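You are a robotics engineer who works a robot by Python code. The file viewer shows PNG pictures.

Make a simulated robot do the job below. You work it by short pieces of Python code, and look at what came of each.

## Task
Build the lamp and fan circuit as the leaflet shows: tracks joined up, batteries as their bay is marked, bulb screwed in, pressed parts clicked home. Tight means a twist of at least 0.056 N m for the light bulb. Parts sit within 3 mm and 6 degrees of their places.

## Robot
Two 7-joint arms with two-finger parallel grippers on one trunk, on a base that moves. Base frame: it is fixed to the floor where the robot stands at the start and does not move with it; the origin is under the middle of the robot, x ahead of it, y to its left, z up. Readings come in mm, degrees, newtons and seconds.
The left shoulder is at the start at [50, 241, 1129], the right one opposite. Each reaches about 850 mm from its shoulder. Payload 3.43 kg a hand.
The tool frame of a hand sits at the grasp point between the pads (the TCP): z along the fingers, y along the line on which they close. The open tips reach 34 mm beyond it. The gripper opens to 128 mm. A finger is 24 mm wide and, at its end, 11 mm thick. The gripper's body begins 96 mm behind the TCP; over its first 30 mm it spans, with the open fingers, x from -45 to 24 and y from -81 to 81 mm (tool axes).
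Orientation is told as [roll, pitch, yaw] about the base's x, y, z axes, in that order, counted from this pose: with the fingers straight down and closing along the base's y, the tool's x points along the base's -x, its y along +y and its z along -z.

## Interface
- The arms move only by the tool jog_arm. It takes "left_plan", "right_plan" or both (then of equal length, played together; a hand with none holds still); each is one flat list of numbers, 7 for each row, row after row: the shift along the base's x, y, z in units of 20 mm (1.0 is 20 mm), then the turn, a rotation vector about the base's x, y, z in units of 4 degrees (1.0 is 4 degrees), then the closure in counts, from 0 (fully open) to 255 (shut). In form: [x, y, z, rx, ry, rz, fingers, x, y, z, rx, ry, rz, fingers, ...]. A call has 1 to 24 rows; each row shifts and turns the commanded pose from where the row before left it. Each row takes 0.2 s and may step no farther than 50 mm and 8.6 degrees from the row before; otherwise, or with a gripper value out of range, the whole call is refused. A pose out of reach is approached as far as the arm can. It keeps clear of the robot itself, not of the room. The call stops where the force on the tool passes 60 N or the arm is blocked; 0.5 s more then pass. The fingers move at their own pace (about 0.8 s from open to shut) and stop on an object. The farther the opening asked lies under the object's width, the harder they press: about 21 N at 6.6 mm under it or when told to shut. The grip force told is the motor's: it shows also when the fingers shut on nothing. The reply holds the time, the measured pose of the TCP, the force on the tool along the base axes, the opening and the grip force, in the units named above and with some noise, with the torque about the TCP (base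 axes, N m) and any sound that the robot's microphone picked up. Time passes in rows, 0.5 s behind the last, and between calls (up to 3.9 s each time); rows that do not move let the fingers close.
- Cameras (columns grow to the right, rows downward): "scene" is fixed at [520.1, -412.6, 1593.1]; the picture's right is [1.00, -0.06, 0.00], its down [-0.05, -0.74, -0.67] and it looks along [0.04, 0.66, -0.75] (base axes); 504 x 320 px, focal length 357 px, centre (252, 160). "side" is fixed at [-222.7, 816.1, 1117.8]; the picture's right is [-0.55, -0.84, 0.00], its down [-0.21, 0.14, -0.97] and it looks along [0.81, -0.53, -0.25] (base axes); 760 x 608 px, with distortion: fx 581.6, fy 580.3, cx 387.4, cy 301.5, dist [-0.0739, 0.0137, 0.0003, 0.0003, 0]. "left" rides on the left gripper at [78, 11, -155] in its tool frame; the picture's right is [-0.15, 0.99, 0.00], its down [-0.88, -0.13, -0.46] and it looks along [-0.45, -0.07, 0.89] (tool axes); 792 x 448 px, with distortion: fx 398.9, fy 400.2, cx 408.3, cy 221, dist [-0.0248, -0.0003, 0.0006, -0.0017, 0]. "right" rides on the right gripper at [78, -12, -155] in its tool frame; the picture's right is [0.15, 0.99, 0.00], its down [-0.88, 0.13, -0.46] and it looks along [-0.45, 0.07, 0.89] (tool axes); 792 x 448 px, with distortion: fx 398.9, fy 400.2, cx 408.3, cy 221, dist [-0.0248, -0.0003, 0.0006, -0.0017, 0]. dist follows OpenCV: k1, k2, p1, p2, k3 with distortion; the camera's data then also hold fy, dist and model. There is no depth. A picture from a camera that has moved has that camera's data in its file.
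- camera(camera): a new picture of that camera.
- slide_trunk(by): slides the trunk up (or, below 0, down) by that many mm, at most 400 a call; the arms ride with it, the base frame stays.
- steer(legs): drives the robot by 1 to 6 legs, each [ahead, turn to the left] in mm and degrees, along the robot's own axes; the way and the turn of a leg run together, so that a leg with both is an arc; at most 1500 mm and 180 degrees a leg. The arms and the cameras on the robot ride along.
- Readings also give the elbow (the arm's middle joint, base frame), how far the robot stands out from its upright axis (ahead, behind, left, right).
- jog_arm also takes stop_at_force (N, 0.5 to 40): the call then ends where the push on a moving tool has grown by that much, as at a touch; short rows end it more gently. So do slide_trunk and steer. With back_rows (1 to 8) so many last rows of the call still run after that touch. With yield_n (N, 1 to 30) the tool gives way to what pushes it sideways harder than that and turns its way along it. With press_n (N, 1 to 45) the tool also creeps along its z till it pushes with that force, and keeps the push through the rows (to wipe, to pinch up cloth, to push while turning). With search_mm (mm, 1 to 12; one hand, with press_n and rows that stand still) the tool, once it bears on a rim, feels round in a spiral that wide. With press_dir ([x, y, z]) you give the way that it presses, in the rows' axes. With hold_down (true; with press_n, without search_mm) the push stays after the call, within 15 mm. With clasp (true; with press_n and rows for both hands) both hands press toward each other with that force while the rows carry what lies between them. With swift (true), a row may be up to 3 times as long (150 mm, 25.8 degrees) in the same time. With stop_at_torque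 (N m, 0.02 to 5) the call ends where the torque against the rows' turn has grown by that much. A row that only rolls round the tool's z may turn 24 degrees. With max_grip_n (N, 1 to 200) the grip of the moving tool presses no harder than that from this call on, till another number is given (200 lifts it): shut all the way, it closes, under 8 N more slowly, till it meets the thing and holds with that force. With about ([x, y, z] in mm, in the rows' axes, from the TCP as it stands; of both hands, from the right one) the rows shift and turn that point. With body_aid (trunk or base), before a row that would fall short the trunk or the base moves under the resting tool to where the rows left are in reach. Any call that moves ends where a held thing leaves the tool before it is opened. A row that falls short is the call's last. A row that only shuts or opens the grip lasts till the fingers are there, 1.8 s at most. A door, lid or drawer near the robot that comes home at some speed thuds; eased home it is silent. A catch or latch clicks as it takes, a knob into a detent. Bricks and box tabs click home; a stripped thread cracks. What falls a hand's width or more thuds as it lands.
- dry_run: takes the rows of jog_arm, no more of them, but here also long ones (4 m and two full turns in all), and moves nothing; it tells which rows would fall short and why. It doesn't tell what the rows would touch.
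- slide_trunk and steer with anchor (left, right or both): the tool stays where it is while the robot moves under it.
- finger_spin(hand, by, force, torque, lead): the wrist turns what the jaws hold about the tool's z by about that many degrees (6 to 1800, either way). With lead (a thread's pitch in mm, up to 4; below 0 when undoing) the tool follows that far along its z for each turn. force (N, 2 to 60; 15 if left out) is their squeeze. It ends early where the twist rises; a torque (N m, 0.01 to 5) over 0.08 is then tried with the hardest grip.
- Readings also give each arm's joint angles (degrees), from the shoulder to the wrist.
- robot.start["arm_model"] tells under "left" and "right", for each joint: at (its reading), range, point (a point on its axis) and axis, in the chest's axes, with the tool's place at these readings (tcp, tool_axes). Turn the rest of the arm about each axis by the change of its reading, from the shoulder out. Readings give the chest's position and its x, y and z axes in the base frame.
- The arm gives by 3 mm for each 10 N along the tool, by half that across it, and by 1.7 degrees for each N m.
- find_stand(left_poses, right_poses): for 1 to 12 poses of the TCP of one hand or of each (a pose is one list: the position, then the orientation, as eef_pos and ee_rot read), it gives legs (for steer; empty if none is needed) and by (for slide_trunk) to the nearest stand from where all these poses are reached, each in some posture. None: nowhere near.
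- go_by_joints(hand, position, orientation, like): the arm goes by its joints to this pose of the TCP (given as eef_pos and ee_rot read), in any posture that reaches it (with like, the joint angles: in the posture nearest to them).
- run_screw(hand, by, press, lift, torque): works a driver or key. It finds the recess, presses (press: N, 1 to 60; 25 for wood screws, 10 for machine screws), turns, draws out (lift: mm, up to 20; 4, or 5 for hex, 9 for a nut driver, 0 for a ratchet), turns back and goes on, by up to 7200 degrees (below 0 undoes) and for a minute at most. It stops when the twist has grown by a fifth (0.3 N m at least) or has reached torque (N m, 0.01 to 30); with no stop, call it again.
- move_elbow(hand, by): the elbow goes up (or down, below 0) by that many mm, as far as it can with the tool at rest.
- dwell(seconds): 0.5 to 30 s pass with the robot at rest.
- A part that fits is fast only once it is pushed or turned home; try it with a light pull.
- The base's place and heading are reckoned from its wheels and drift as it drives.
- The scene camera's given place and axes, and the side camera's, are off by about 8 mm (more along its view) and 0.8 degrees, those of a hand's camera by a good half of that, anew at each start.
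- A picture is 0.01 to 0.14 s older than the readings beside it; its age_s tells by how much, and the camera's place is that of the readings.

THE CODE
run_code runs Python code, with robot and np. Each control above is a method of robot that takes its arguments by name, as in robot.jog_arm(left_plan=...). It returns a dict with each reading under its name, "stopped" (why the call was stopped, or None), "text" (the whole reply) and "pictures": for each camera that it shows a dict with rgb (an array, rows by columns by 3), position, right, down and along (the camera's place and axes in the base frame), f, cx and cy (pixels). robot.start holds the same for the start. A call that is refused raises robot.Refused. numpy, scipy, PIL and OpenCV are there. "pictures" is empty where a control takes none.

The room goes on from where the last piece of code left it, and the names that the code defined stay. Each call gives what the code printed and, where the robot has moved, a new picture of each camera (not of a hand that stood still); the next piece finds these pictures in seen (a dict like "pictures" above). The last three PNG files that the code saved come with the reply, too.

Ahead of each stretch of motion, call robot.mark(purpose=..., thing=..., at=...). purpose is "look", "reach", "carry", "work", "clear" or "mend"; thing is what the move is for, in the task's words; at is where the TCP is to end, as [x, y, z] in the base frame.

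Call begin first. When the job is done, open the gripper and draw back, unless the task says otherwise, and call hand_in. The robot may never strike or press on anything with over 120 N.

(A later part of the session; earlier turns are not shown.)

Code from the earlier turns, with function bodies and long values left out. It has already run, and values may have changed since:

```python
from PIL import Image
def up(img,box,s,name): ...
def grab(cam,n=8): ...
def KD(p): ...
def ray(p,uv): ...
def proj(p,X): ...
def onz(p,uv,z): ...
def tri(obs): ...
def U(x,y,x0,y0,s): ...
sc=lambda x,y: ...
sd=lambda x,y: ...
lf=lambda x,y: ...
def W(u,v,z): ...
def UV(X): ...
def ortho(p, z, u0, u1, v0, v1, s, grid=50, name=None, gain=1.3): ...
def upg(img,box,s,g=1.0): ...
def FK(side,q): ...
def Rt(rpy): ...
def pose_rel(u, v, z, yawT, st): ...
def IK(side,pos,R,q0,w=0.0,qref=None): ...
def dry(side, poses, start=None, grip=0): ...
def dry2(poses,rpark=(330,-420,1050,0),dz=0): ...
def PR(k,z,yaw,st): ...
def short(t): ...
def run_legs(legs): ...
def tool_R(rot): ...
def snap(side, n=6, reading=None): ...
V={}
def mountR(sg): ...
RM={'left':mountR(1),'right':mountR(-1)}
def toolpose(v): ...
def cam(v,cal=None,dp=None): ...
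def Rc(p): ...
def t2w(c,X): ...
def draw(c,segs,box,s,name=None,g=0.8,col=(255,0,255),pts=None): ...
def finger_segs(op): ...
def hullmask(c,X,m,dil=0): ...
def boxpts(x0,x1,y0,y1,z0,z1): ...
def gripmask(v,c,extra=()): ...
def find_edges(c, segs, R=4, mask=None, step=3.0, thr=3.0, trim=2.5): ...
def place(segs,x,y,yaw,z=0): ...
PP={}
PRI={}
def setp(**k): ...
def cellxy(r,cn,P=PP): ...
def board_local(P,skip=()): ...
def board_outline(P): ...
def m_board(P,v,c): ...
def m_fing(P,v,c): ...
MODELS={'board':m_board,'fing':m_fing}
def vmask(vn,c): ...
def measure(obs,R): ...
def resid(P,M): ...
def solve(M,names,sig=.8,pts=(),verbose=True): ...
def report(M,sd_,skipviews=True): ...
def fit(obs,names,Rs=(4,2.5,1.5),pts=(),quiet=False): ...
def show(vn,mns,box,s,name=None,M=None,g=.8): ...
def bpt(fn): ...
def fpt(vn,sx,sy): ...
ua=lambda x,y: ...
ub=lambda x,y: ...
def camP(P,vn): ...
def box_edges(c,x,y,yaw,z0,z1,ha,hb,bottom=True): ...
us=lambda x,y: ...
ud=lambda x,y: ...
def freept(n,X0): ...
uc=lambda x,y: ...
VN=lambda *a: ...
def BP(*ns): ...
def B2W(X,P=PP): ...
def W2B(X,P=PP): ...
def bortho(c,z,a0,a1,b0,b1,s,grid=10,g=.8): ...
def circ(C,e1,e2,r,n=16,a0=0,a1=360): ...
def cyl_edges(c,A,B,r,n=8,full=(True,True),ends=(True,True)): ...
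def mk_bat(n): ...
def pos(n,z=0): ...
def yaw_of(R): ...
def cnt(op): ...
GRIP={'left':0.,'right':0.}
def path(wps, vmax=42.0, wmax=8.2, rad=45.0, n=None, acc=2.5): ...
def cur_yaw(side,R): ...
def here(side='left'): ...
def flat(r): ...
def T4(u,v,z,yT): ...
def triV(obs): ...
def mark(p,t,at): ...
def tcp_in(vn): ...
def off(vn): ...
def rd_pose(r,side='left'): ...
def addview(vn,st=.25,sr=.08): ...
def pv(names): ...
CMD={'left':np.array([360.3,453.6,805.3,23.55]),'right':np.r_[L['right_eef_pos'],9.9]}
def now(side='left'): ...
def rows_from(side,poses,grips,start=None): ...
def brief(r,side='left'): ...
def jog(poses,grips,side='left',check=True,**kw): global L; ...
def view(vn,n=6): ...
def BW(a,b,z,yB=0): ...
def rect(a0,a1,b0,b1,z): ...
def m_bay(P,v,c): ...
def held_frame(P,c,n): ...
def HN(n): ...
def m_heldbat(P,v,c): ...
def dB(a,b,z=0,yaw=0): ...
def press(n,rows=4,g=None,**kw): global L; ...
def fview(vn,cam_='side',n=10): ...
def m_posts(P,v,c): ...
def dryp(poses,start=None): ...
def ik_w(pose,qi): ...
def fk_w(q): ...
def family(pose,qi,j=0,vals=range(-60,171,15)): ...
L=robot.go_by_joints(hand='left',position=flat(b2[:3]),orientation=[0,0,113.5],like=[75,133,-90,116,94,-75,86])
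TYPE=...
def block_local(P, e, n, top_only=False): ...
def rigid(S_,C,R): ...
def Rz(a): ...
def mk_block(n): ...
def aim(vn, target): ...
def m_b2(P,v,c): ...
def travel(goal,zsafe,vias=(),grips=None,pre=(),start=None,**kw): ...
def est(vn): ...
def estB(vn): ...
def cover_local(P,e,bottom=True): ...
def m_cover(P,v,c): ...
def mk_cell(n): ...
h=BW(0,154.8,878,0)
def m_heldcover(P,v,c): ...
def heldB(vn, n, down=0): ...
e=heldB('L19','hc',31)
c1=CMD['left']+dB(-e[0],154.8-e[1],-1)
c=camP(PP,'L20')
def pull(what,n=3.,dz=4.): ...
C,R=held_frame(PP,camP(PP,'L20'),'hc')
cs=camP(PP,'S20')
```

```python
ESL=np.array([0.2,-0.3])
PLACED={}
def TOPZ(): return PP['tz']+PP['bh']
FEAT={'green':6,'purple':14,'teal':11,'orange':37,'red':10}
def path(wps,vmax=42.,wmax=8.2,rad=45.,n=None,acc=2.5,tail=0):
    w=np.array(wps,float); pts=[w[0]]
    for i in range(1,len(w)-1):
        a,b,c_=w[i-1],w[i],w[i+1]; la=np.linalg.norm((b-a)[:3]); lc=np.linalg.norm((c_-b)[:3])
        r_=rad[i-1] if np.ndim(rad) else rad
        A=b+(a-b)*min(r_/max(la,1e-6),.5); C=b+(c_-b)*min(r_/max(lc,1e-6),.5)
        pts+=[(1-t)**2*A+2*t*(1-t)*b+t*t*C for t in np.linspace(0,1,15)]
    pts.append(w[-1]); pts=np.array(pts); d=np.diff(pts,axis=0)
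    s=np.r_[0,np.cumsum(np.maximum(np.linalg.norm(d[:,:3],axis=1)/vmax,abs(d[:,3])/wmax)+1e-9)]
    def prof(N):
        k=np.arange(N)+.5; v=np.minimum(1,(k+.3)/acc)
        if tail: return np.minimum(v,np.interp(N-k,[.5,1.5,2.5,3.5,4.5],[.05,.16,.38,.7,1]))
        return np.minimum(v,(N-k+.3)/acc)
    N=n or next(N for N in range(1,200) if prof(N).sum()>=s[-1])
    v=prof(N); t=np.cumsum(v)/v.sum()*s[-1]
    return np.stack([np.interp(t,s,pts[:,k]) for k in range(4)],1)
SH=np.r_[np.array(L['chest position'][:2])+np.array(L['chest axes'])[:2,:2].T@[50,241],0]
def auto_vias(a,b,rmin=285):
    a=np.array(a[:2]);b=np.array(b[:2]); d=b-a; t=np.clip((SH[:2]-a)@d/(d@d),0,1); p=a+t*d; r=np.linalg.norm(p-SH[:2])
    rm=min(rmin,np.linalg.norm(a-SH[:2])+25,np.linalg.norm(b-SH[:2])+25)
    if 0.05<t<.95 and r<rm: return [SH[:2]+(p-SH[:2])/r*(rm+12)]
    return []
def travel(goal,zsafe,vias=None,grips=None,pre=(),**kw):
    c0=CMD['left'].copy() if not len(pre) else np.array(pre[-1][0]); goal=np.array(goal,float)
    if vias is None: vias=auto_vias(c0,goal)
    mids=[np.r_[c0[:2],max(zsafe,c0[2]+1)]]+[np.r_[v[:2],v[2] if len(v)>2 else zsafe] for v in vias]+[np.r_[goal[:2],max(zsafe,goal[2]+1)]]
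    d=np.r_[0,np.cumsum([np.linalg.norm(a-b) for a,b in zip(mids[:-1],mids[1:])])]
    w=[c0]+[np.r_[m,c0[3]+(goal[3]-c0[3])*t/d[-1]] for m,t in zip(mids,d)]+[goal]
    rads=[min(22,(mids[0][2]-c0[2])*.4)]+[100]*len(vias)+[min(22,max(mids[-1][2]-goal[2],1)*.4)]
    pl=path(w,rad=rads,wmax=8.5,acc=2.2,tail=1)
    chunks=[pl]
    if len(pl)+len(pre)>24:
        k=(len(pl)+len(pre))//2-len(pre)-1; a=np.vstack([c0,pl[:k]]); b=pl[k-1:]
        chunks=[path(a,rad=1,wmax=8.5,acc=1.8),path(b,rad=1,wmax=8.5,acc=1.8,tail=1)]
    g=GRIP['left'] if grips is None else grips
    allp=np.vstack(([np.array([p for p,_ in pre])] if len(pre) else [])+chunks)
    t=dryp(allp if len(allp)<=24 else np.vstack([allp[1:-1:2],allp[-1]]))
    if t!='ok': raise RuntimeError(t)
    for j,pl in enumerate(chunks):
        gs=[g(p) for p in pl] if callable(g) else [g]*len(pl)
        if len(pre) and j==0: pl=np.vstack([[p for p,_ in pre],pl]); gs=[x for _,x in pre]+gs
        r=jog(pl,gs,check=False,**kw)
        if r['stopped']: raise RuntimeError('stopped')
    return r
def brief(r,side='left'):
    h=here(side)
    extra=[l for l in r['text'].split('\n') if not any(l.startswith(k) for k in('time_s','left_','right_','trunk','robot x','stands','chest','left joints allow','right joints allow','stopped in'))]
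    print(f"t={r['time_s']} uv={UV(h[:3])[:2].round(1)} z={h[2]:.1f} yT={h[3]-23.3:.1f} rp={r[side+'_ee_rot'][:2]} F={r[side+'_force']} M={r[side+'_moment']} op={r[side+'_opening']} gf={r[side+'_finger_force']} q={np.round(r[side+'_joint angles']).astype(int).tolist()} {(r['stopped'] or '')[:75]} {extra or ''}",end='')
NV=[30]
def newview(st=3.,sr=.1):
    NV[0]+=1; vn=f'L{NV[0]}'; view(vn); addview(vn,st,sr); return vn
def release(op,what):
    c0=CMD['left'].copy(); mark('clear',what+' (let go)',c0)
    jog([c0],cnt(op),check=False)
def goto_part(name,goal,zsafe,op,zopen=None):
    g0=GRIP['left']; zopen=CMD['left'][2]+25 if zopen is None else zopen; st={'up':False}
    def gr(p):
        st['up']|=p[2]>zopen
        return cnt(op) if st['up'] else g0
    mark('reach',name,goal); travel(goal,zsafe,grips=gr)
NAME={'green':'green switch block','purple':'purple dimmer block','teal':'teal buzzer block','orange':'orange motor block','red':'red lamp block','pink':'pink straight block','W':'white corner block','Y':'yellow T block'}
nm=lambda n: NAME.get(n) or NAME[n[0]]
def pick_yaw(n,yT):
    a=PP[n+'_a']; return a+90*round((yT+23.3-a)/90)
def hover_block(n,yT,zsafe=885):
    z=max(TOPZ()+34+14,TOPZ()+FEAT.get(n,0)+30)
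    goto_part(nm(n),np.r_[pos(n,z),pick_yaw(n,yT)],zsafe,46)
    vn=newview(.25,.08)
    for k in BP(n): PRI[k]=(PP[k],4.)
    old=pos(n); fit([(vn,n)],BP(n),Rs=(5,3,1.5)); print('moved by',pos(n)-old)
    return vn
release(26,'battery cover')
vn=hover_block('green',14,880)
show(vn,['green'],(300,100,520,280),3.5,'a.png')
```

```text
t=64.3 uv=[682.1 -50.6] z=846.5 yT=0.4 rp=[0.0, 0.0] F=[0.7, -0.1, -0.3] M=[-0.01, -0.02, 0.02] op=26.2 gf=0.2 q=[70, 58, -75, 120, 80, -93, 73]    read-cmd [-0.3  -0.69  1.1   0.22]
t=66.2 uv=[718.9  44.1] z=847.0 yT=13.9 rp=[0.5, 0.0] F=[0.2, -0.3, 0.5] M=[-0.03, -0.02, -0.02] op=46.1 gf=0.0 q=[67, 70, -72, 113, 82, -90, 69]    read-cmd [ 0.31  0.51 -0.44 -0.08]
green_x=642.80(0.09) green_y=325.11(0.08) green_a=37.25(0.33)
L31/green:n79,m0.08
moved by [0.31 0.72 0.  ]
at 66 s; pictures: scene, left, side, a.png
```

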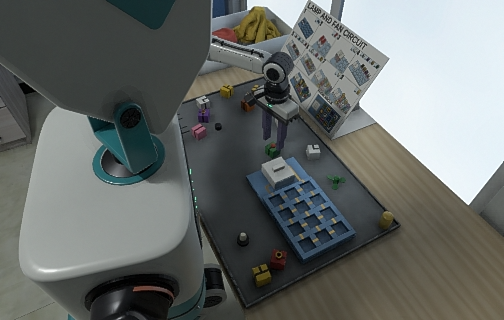

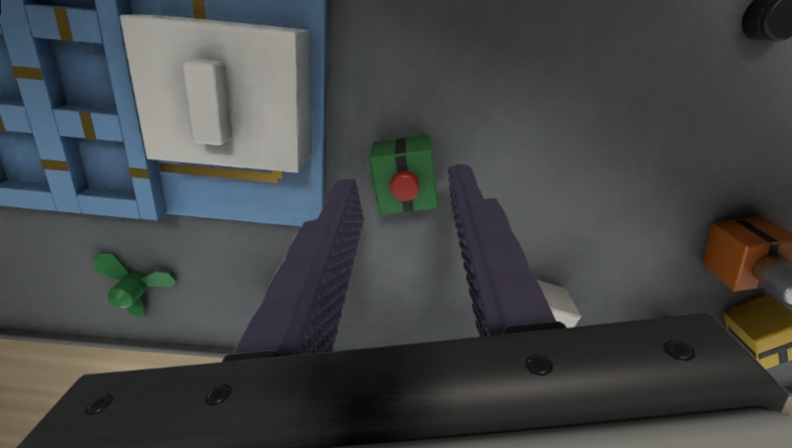

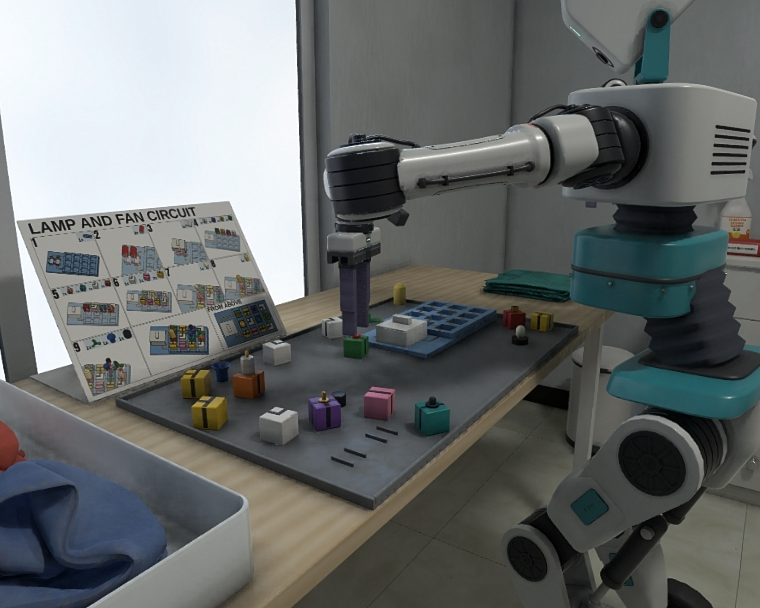

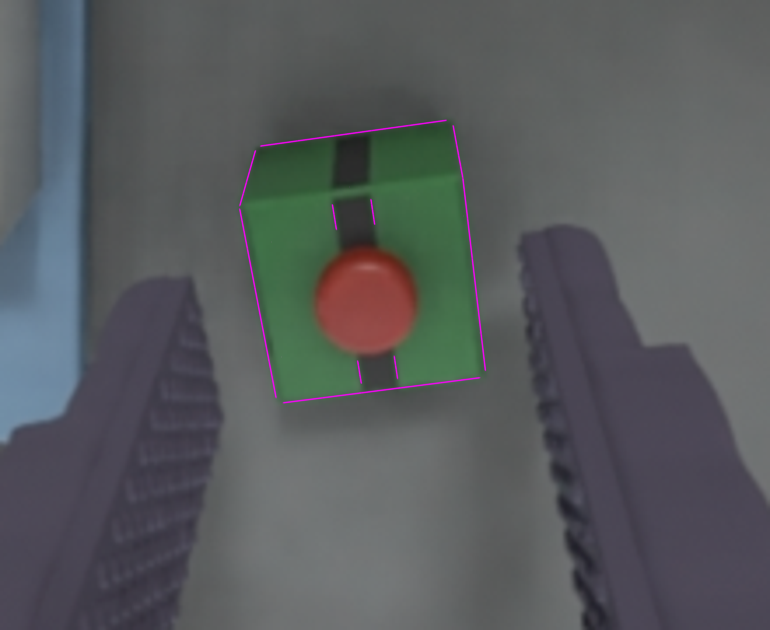

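```python
def grasp_at(tg,what,op,vmax=12,close=255,**kw):
    g=np.array(tg,float); g[:2]-=ESL; g[2]=CMD['left'][2]+(tg[2]-here()[2])-.5; g[3]=tg[3]-(here()[3]-CMD['left'][3])
    pl=path([CMD['left'],g],vmax=vmax,acc=2)
    mark('reach',what,tg); jog(np.vstack([pl,g,g]),[cnt(op)]*(len(pl)+1)+[close],**kw)
HELD={}
def m_blkheld(P,v,c):
    C,R=held_frame(P,c,'hk'); return rigid(block_local(P,R.T@(c['position']-C),HELD['n']),C,R)
m_blkheld.trim=1.5; MODELS['blk_held']=m_blkheld
def grasp_block(n,depth=14):
    yaw=PP[n+'_a']+90*round((CMD['left'][3]-PP[n+'_a'])/90)
    grasp_at(np.r_[pos(n,TOPZ()-depth+34),yaw],nm(n),46)
    assert 31<L['left_opening']<35.5
    HELD['n']=n; rel=90*round((PP[n+'_a']-yaw)/90)
    setp(hkx=(0,1.5),hky=(0,.4),hkz=(here()[2]-TOPZ(),.3),hkrx=(0,.3),hkry=(0,.6),hkrz=(rel,.5))
def occluders():
    O=[B2W(boxpts(-34,34,115.5,194,-12,22)),B2W(boxpts(-19,19,147,162,20,36))]
    for (r,cn),n in PLACED.items():
        a,b=cellxy(r,cn); O.append(B2W(boxpts(a-17.3,a+17.3,b-17.3,b+17.3,0,21)))
        if n in FEAT: O.append(B2W(boxpts(a-11,a+11,b-11,b+11,20,21+FEAT[n])))
    return O+[B2W(x) for x in EXTRA_OCC]
EXTRA_OCC=[]
def cell_of(s): return 'ABC'.index(s[0]),int(s[1])-1
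def look_held(cell):
    vn=newview(); V[vn]['occ']=[]
    fit([(vn,'blk_held')],HN('hk'),Rs=(4,2,1.3),quiet=True)
    c=camP(PP,vn); C,R=held_frame(PP,c,'hk'); n=HELD['n']
    V[vn]['occ']=occluders()+[boxpts(-18,18,-18,18,-33,0)@R.T+C,boxpts(-11,11,-11,11,0,FEAT.get(n,0))@R.T+C]
    M=fit([(vn,'board')]+[(vn,'p_'+k) for k in PLACED.values()],VN(vn),Rs=(5,3,1.5),quiet=True)
    rs=resid(PP,M); rh=resid(PP,measure([(vn,'blk_held')],1.3)) if 0 else None
    e=heldB(vn,'hk',32); e[:2]-=cellxy(*cell_of(cell))
    print('held',np.round([PP[k] for k in HN('hk')],2),'view',np.round([PP[k] for k in VN(vn)],2),'n',sum(map(len,rs)),'med',np.median(abs(np.concatenate(rs))).round(2),'ERR',e)
    return vn
def carry_block(cell,yT,zsafe=892):
    a,b=cellxy(*cell_of(cell)); n=HELD['n']
    ref=(yT+PP['hkrz'])%360; want=WANT[cell]; per=180 if TYPE[n]=='I' else 360
    assert abs((ref-want+per/2)%per-per/2)<5,(ref,want)
    h=BW(a,b,PP['bz']+3.5+PP['bh']+PP['hkz'],yT); h[:2]-=ESL+OFFB.get(yT,0); h[2]+=-.5
    mark('carry',nm(n),h); travel(h,zsafe)
    return look_held(cell)
OFFB={}
WANT={'A1':90,'A2':180,'A3':180,'A4':90,'B1':180,'B2':0,'B3':0,'B4':0,'C1':0,'C2':90,'C3':0,'C4':0}
grasp_block('green')
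vn=carry_block('A1',-90,885)
show(vn,['blk_held','board'],(200,30,620,330),3.3,'a.png')
```

```text
t=68.2 uv=[717.4  45.1] z=818.6 yT=13.9 rp=[0.5, 0.0] F=[-0.6, 0.7, 0.1] M=[-0.02, -0.05, 0.0] op=32.9 gf=20.9 q=[64, 70, -73, 112, 79, -87, 68]    read-cmd [-1.6  -0.21 -0.78 -0.13]
t=72.1 uv=[ 731.3 -129.1] z=843.4 yT=-89.9 rp=[0.2, -0.4] F=[-0.6, 0.4, -0.6] M=[0.03, 0.0, -0.01] op=32.9 gf=21.0 q=[75, 42, -79, 103, 79, -93, -16]    read-cmd [-0.16  0.37 -0.01  0.11]
held [ 0.68  0.16 19.09  0.07  0.61 -0.17] view [-0.37  0.86  0.92 -0.12 -0.05 -0.01] n 495 med 0.22 ERR [ 0.32  2.24  4.23 -0.07]
at 72 s; pictures: scene, left, side, a.png
```

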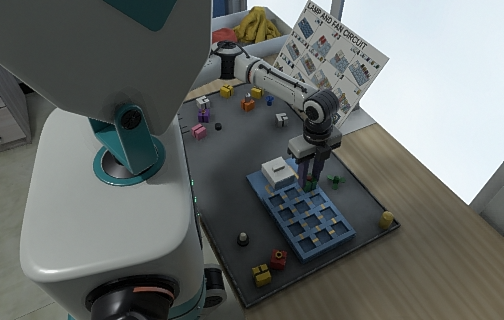

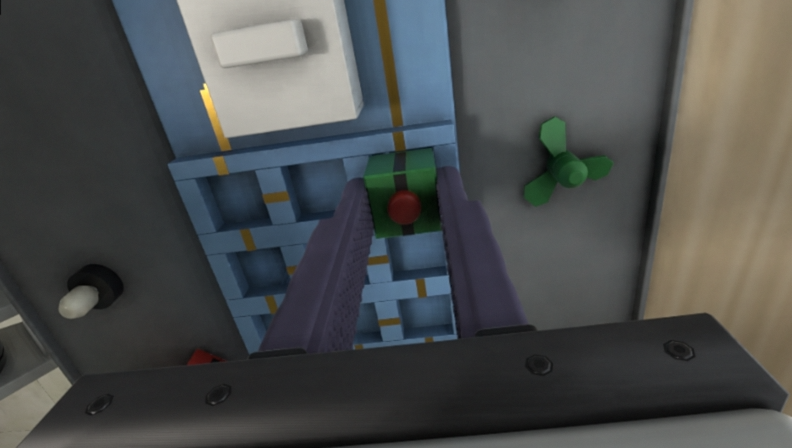

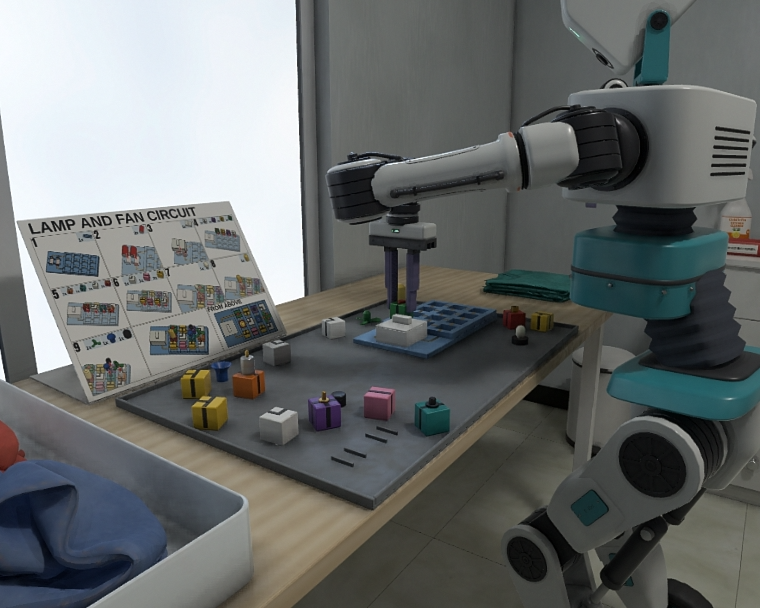

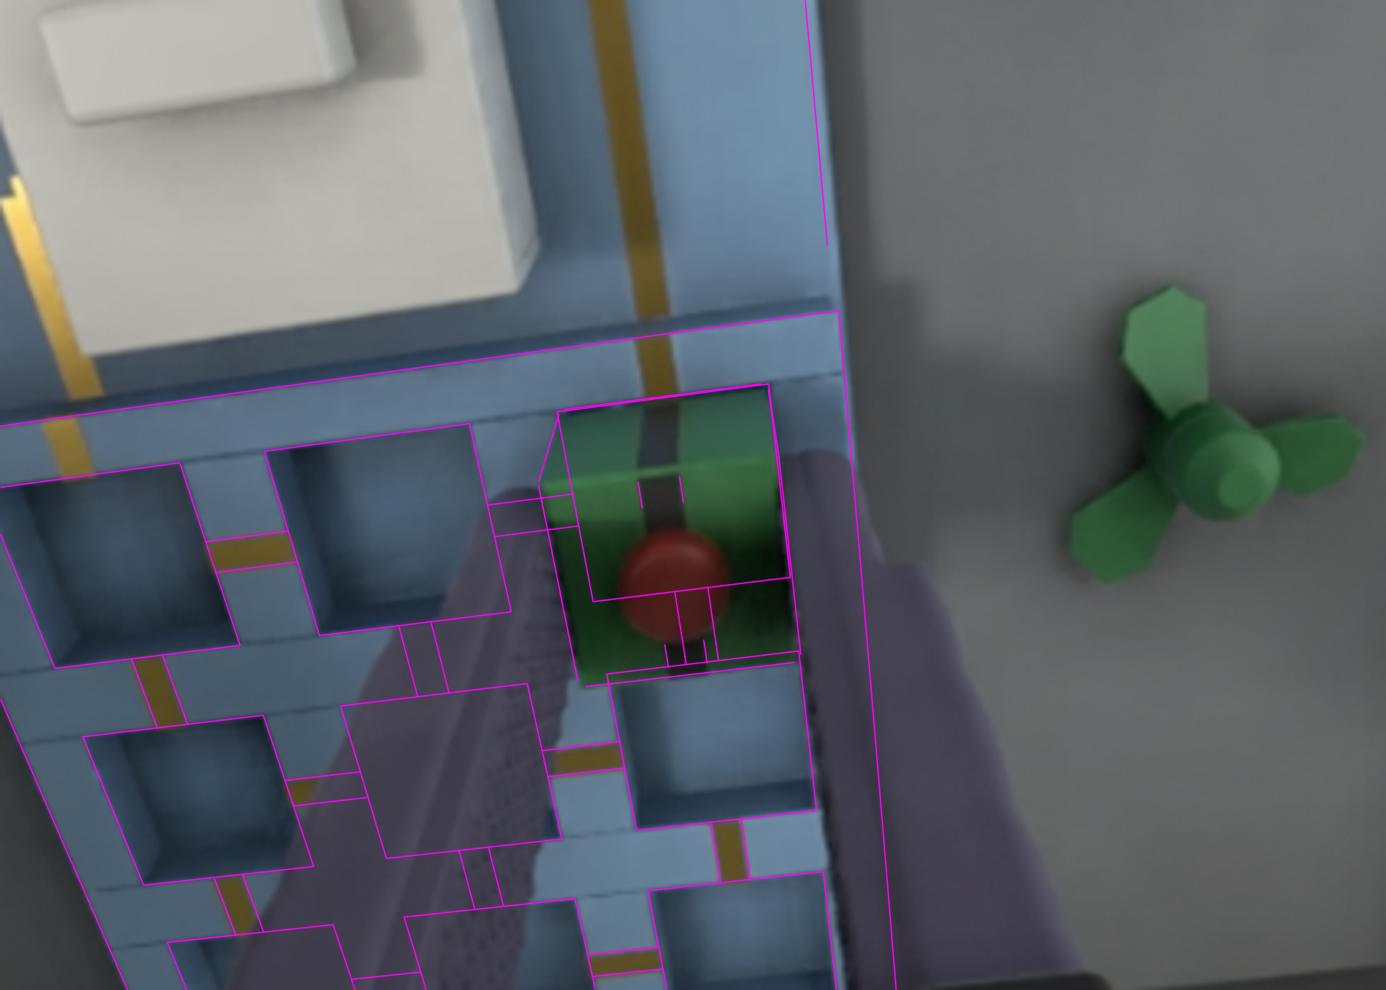

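```python
def err(vn,cell): e=heldB(vn,'hk',32); e[:2]-=cellxy(*cell_of(cell)); return e
def align(vn,cell,tol=.35,zgoal=2.):
    for it in range(3):
        e=err(vn,cell)
        if max(abs(e[0]),abs(e[1]))<tol and abs(e[3])<.6: break
        dz=-max(0,min(e[2]-zgoal,2.5 if it==0 else 1))
        c1=CMD['left']+dB(-e[0],-e[1],dz,-e[3]*(abs(e[3])>.25))
        jog([(CMD['left']+c1)/2,c1],255,check=False); print('  err',err(vn,cell))
def insert(vn,cell,force=20):
    e=err(vn,cell); c1=CMD['left'].copy(); n=HELD['n']
    mark('work',nm(n)+' (press home)',here()-[0,0,e[2]+12,0])
    jog([c1+[0,0,-z,0] for z in np.arange(2.5,e[2]+12+13,2.5)],255,stop_at_force=force,check=False)
    CMD['left'][2]=here()[2]-(1 if L['stopped'] else 0); print('  now',err(vn,cell))
    return 'snap' in L['text'] or 'click' in L['text']
align(vn,'A1'); print(insert(vn,'A1'))
```

```text
t=72.8 uv=[ 730.8 -131.7] z=842.0 yT=-89.8 rp=[0.3, -0.3] F=[-0.1, 1.8, 1.7] M=[0.01, 0.03, 0.01] op=32.9 gf=21.3 q=[75, 41, -79, 103, 79, -93, -16]    read-cmd [-0.15 -0.04  0.82  0.21]
  err [-0.16 -0.38  2.83  0.03]
t=73.3 uv=[ 730.7 -131.7] z=842.0 yT=-89.8 rp=[0.4, -0.3] F=[-0.5, 1.5, 1.2] M=[0.06, 0.0, 0.01] op=32.9 gf=20.3 q=[75, 41, -79, 103, 79, -93, -16]    read-cmd [-0.25 -0.46  1.65  0.21]
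  err [-0.25 -0.34  2.83  0.03]
t=75.8 uv=[ 731.5 -130.8] z=831.5 yT=-89.9 rp=[0.7, 0.1] F=[-0.3, 2.5, 3.3] M=[0.04, 0.01, -0.02] op=32.9 gf=20.6 q=[74, 41, -80, 102, 77, -92, -16] stopped in row 10 (left hand): the force on the tool changed by as much as    read-cmd [ 0.15  0.64 18.65  0.11]
  now [ 0.55  0.51 -7.67 -0.07]
False
at 76 s; pictures: scene, left, side
```

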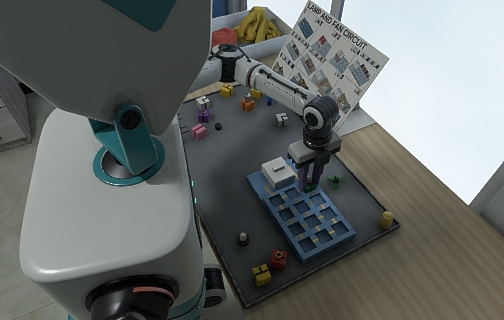

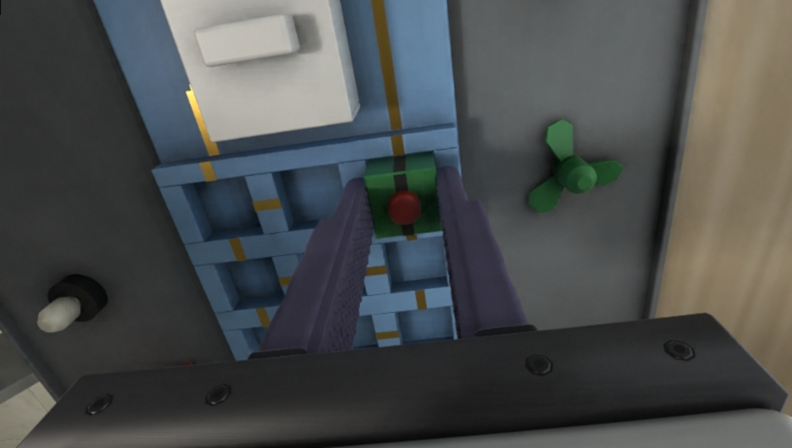

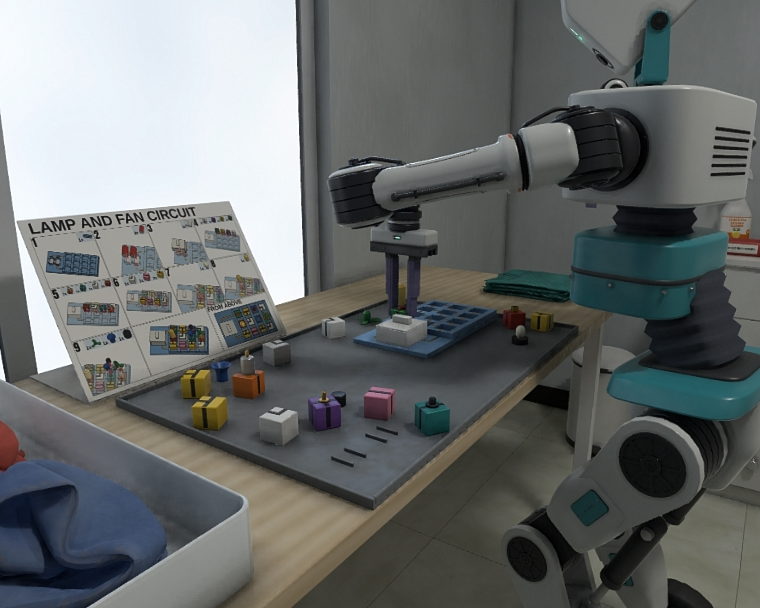

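```python
PRI['hkz']=(19.1,1.); vn=look_held('A1'); print(L['text'][-400:])
fview('S21'); cs=camP(PP,'S21'); C,R=held_frame(PP,camP(PP,vn),'hk')
a=draw(cs,rigid(block_local(PP,R.T@(cs['position']-C),'green'),C,R),(380,290,430,330),14,g=.6); b=draw(cs,[],(380,290,430,330),14,g=.6)
Image.fromarray(np.hstack([a,b])).save('a.png')
Image.fromarray(np.hstack([np.array(upg(V[k]['rgb'],(350,130,460,250),6.5,.6)) for k in('L32',vn)])).save('b.png')
upg(V['L14']['rgb'],(110,0,290,290),4,.6).save('c.png')
```

```text
held [ 0.72  0.19 18.7   0.03  0.17 -0.  ] view [-0.63  0.49 -0.47 -0.19 -0.06  0.09] n 518 med 0.23 ERR [ 0.58  0.45 -8.65  0.2 ]
down, up): [-297.0, 104.0]
robot x, y, heading: [305.9, -84.8, 9.9]
stands out: [524.0, 280.0, 494.0, 609.0]
chest position: [304.5, -85.8, 1125.7]
chest axes: [[0.9851, 0.1721, 0.0002], [-0.1721, 0.9851, -0.0001], [-0.0002, 0.0001, 1.0]]
stopped in row 10 (left hand): the force on the tool changed by as much as was asked; the commanded pose now lies on the row's line, as far along as the tool got
at 76 s; pictures: a.png, b.png, c.png
```

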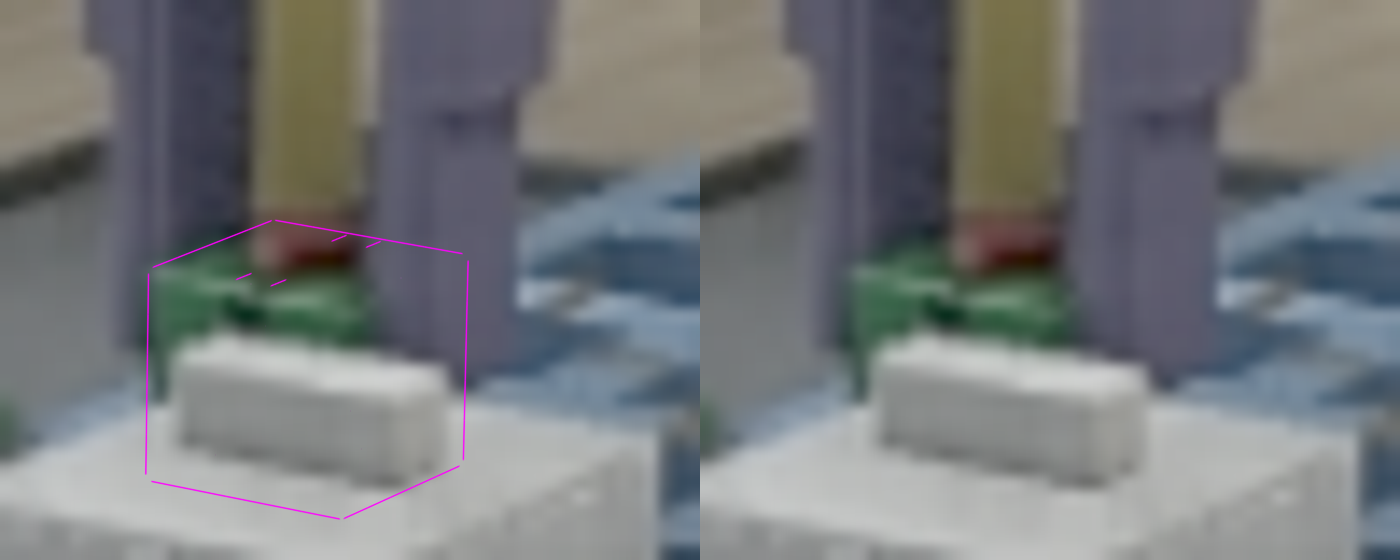

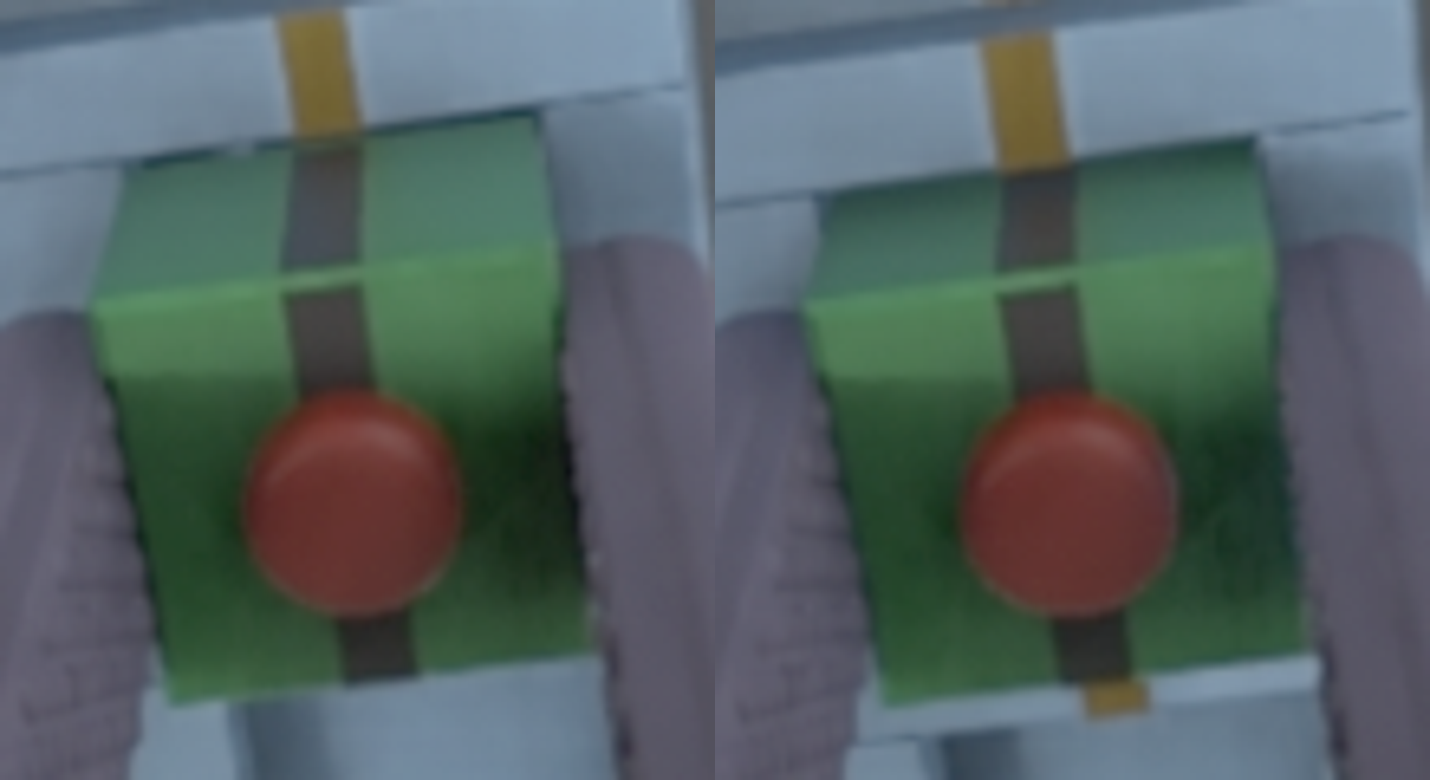

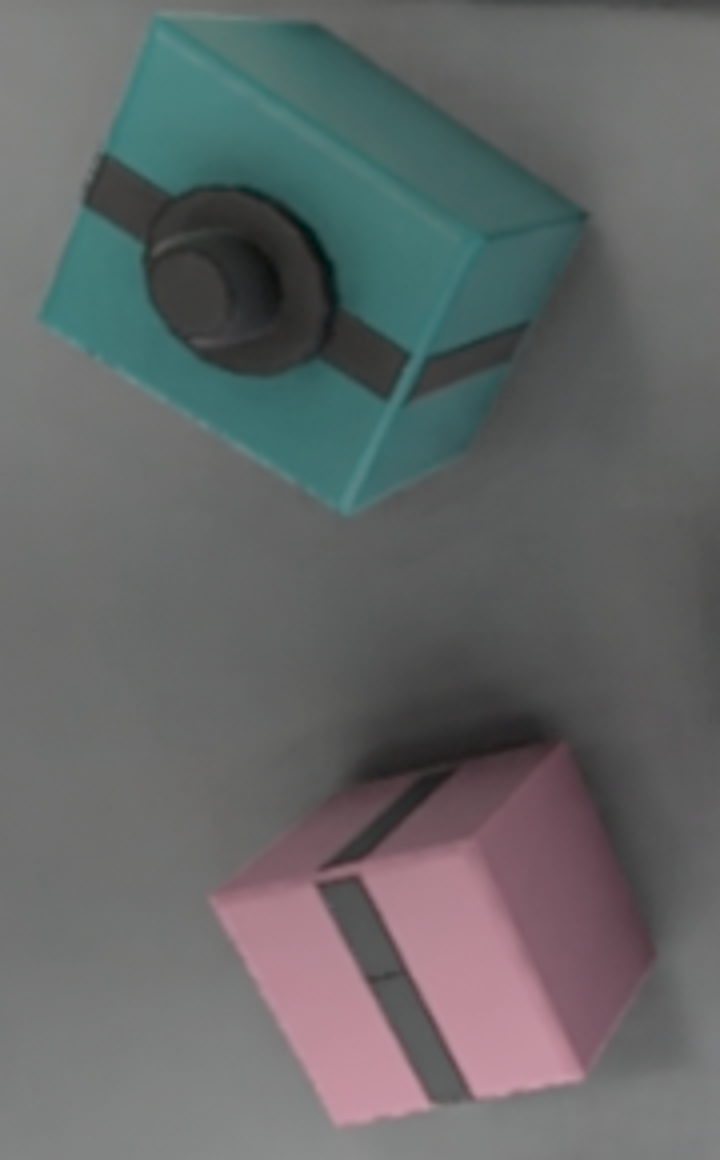

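```python
c1=CMD['left'].copy()
mark('work','green switch block (press home)',here()-[0,0,1,0])
jog([c1+[0,0,-z,0] for z in np.arange(2.,17,2.)],255,stop_at_force=30,check=False)
CMD['left'][2]=here()[2]-1
PRI['hkz']=(18.7,2.); vn=look_held('A1')
```

```text
t=77.7 uv=[ 730.8 -132.8] z=825.5 yT=-89.9 rp=[0.7, 0.0] F=[-3.6, 4.1, 23.1] M=[0.05, 0.19, -0.01] op=33.6 gf=20.6 q=[73, 40, -80, 102, 77, -92, -16]    read-cmd [ 0.25 -1.46 11.    0.11]
held [ 0.5  -0.06 16.03 -0.05  0.18  0.06] view [-0.57  1.57  0.39 -0.21 -0.06 -0.01] n 522 med 0.24 ERR [  0.01  -0.85 -11.13   0.16]
at 78 s; pictures: scene, left, side
```

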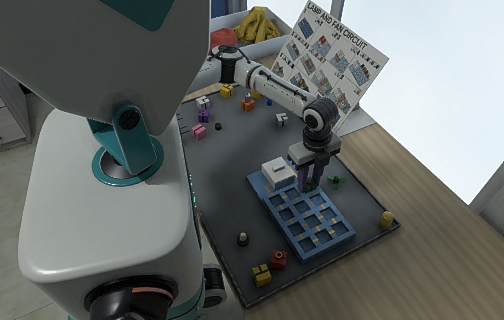

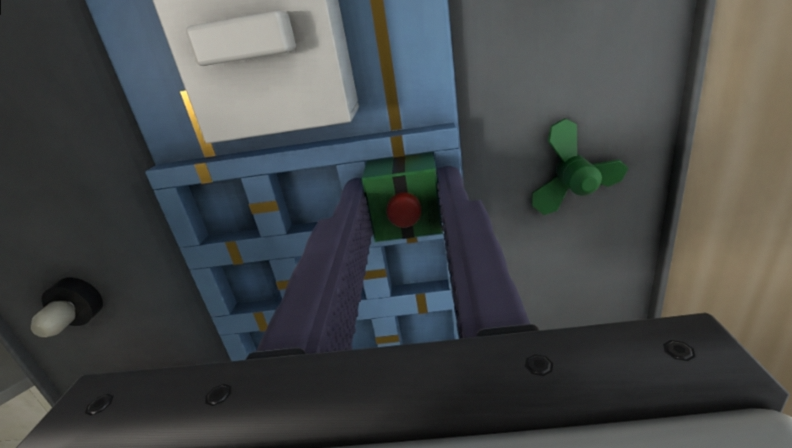

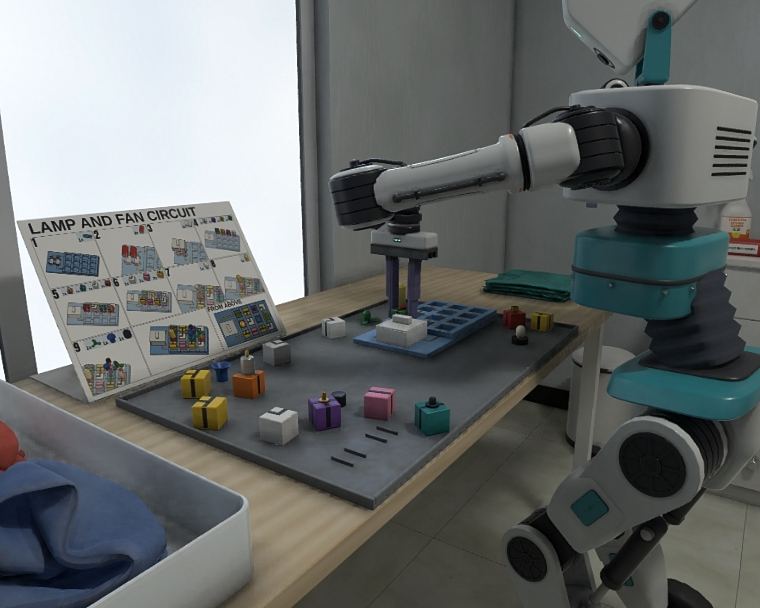

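```python
CMD['left'][2]=814.5; c0=CMD['left'].copy()
mark('work','green switch block (light pull to check)',here()+[0,0,1,0])
jog([c0+[0,0,5,0],c0+[0,0,10,0],c0+[0,0,10,0]],255,check=False)
PRI['hkz']=(16,2.); vn=look_held('A1')
pull('green switch block',n=3,dz=4)
vn2=look_held('A1')
Image.fromarray(np.hstack([np.array(upg(V[k]['rgb'],(350,130,460,250),4.5,.6)) for k in('L33',vn,vn2)])).save('b.png')
```

```text
t=78.4 uv=[ 730.9 -132.6] z=825.6 yT=-90.0 rp=[0.4, 0.0] F=[-0.9, 0.3, 4.3] M=[0.0, 0.02, 0.0] op=33.0 gf=21.1 q=[73, 41, -80, 102, 77, -92, -16]    read-cmd [ 0.35 -1.26  1.1   0.01]
held [-1.93 -0.2  20.32  0.04 -0.83 -0.04] view [-0.43  1.46  0.18 -0.17 -0.11  0.07] n 505 med 0.22 ERR [  0.01  -3.86 -15.52   0.03]
t=79.5 uv=[ 730.8 -133.2] z=827.7 yT=-89.9 rp=[0.5, 0.0] F=[-0.3, 1.0, -0.5] M=[0.03, 0.0, -0.01] op=33.0 gf=21.1 q=[73, 40, -79, 102, 77, -92, -16]    read-cmd [ 0.45 -1.86 -0.8   0.11]
  rose 2.1
held [-0.58 -0.11 17.99  0.03 -0.37 -0.03] view [-0.53  2.08  0.79 -0.2  -0.07  0.06] n 521 med 0.23 ERR [  0.13  -2.24 -10.49   0.14]
at 80 s; pictures: scene, left, side, b.png
```

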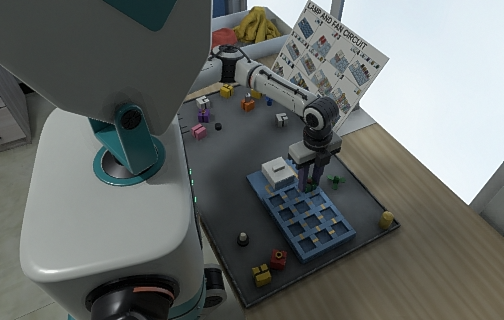

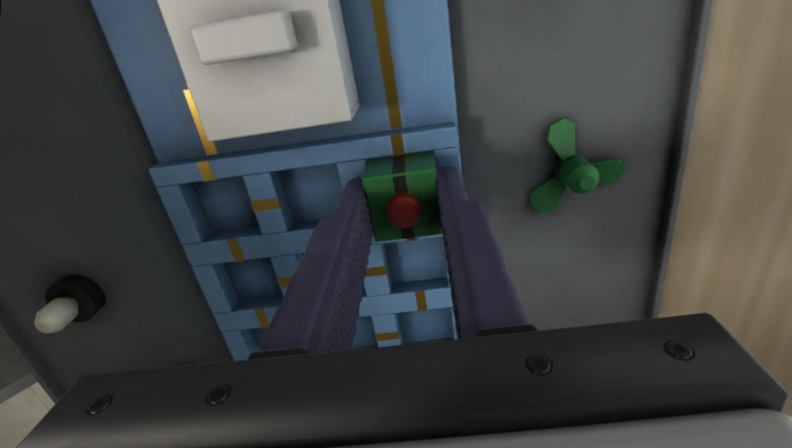

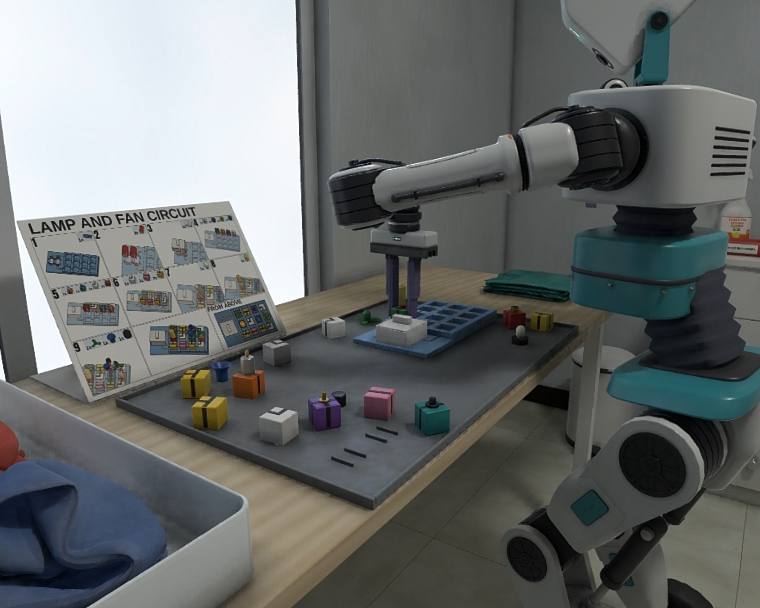

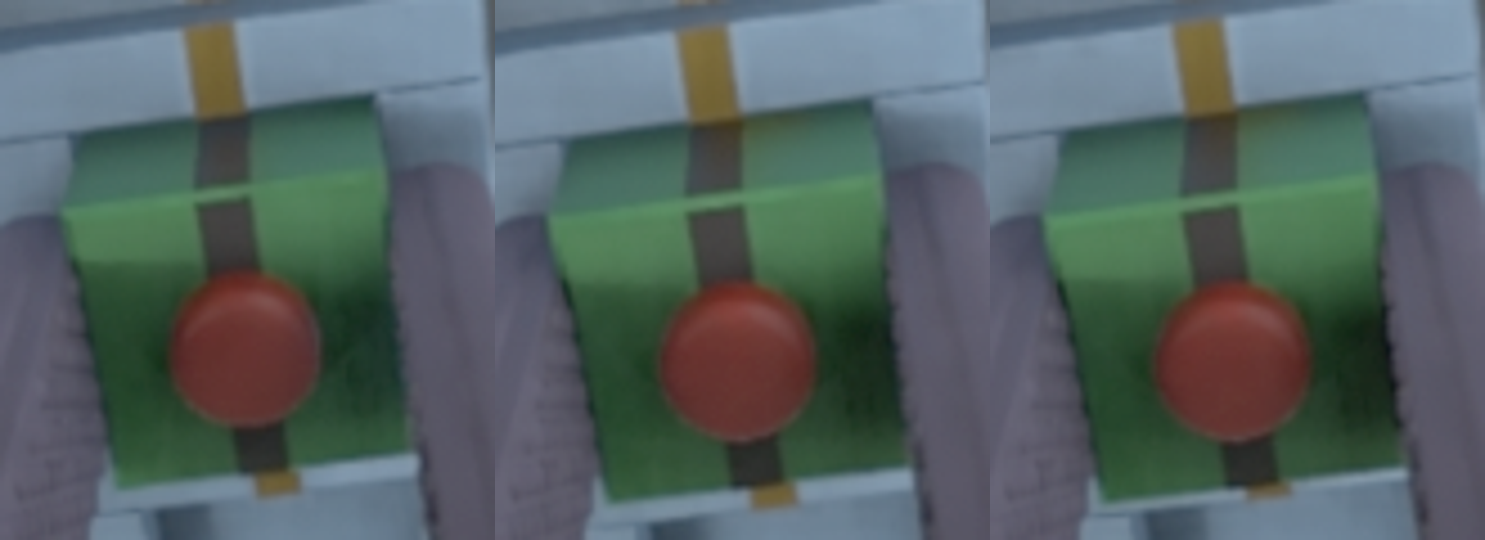

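```python
def absorb(vn):
    # put the view's horizontal offset into the base's pose (the base is free to slide)
    p=V[vn]['tp'][0]; dz=PP[vn+'rz']; q=p+np.array([PP[vn+'tx'],PP[vn+'ty'],0])
    B=Rz(-dz)@(np.array([PP['bx'],PP['by'],0])-q)+p
    PP['bx'],PP['by']=B[0],B[1]; PP['byaw']-=dz; PP[vn+'tx']=PP[vn+'ty']=PP[vn+'rz']=0.
def mk_placed(n,cell):
    a,b=cellxy(*cell_of(cell)); k='p_'+n
    setp(**{k+'_x':(a,.4),k+'_y':(b,.4),k+'_a':(WANT[cell],.7),k+'_z':(22.5,1.5)})
    def m(P,v,c):
        C=B2W([P[k+'_x'],P[k+'_y'],P[k+'_z']],P)[0];R=Rz(P['byaw']+P[k+'_a'])
        S_=block_local(P,R.T@(c['position']-C),n,top_only=True); S_[...,2]=np.maximum(S_[...,2],-12)
        return rigid(S_,C,R)
    m.trim=1.5; MODELS[k]=m; PLACED[cell_of(cell)]=n
_vmask=vmask
def measure(obs,R):
    M=[]
    for vn,mn in obs:
        c=camP(PP,vn); segs=MODELS[mn](PP,V[vn],c); v=V[vn]
        if mn.startswith('fing') or mn.startswith('held') or v['side'] not in RM: mask=None
        elif mn.startswith('p_'):
            ctr=segs.reshape(-1,3).mean(0); d0=np.linalg.norm((ctr-c['position'])[:2])
            occ=[X for X in v.get('occ',()) if np.linalg.norm((X.mean(0)-ctr)[:2])>15 and (np.linalg.norm((X.mean(0)-c['position'])[:2])<d0 or X[:,2].max()>ctr[2]+12)]
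            mask=gripmask(v,c,occ)
        else: mask=vmask(vn,c)
        e=find_edges(c,segs,R,mask,trim=getattr(MODELS[mn],'trim',2.5))
        if e is not None: M.append((vn,mn,e))
    return M
BOARD0=(PP['bx'],PP['by'],PP['byaw'])
absorb(vn2); print(PP['bx'],PP['by'],PP['byaw'])
c1=CMD['left'].copy(); mark('carry','green switch block (set down)',here()-[0,0,2,0])
jog([c1+[0,0,-2,0],c1+[0,0,-4,0],c1+[0,0,-4,0]],[255,255,255],check=False)
release(38.5,'green switch block'); mk_placed('green','A1')
vn=newview(); V[vn]['occ']=occluders()
fit([(vn,'board')],VN(vn),Rs=(4,2,1.5),quiet=True)
fit([(vn,'p_green')],['p_green'+k for k in('_x','_y','_z','_a')],Rs=(3,1.5))
vn=hover_block('Y3',-186,885)
show(vn,['Y3','red','board'],(200,0,620,330),3,'a.png')
```

```text
707.2425395893023 79.38821206552765 23.232021427106424
t=80.2 uv=[ 731.5 -131.4] z=825.6 yT=-89.9 rp=[0.5, -0.1] F=[-0.5, 1.1, -0.3] M=[-0.03, 0.01, 0.01] op=33.0 gf=21.0 q=[73, 40, -80, 102, 77, -92, -16]    read-cmd [0.35 0.14 1.1  0.11]
t=81.0 uv=[ 731.1 -131.4] z=824.3 yT=-89.9 rp=[0.5, -0.1] F=[-0.2, 0.4, -0.6] M=[0.02, 0.04, -0.01] op=38.4 gf=0.0 q=[73, 40, -80, 102, 77, -92, -16]    read-cmd [ 0.05 -0.06 -0.2   0.11]
p_green_x=50.22(0.18) p_green_y=74.93(0.36) p_green_z=22.25(0.65) p_green_a=90.04(0.42)
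L37/p_green:n24,m0.10
t=84.7 uv=[ 494.  -294.6] z=848.7 yT=-186.3 rp=[0.3, -0.2] F=[0.3, -0.4, -0.5] M=[0.04, -0.02, 0.02] op=46.0 gf=0.1 q=[76, 6, -89, 117, 78, -96, -62]    read-cmd [-0.84 -0.42  1.26 -0.02]
Y3_x=570.05(0.09) Y3_y=-75.95(0.07) Y3_a=107.13(0.31)
L38/Y3:n105,m0.18
moved by [-1.09 -1.16  0.  ]
at 85 s; pictures: scene, left, side, a.png
```

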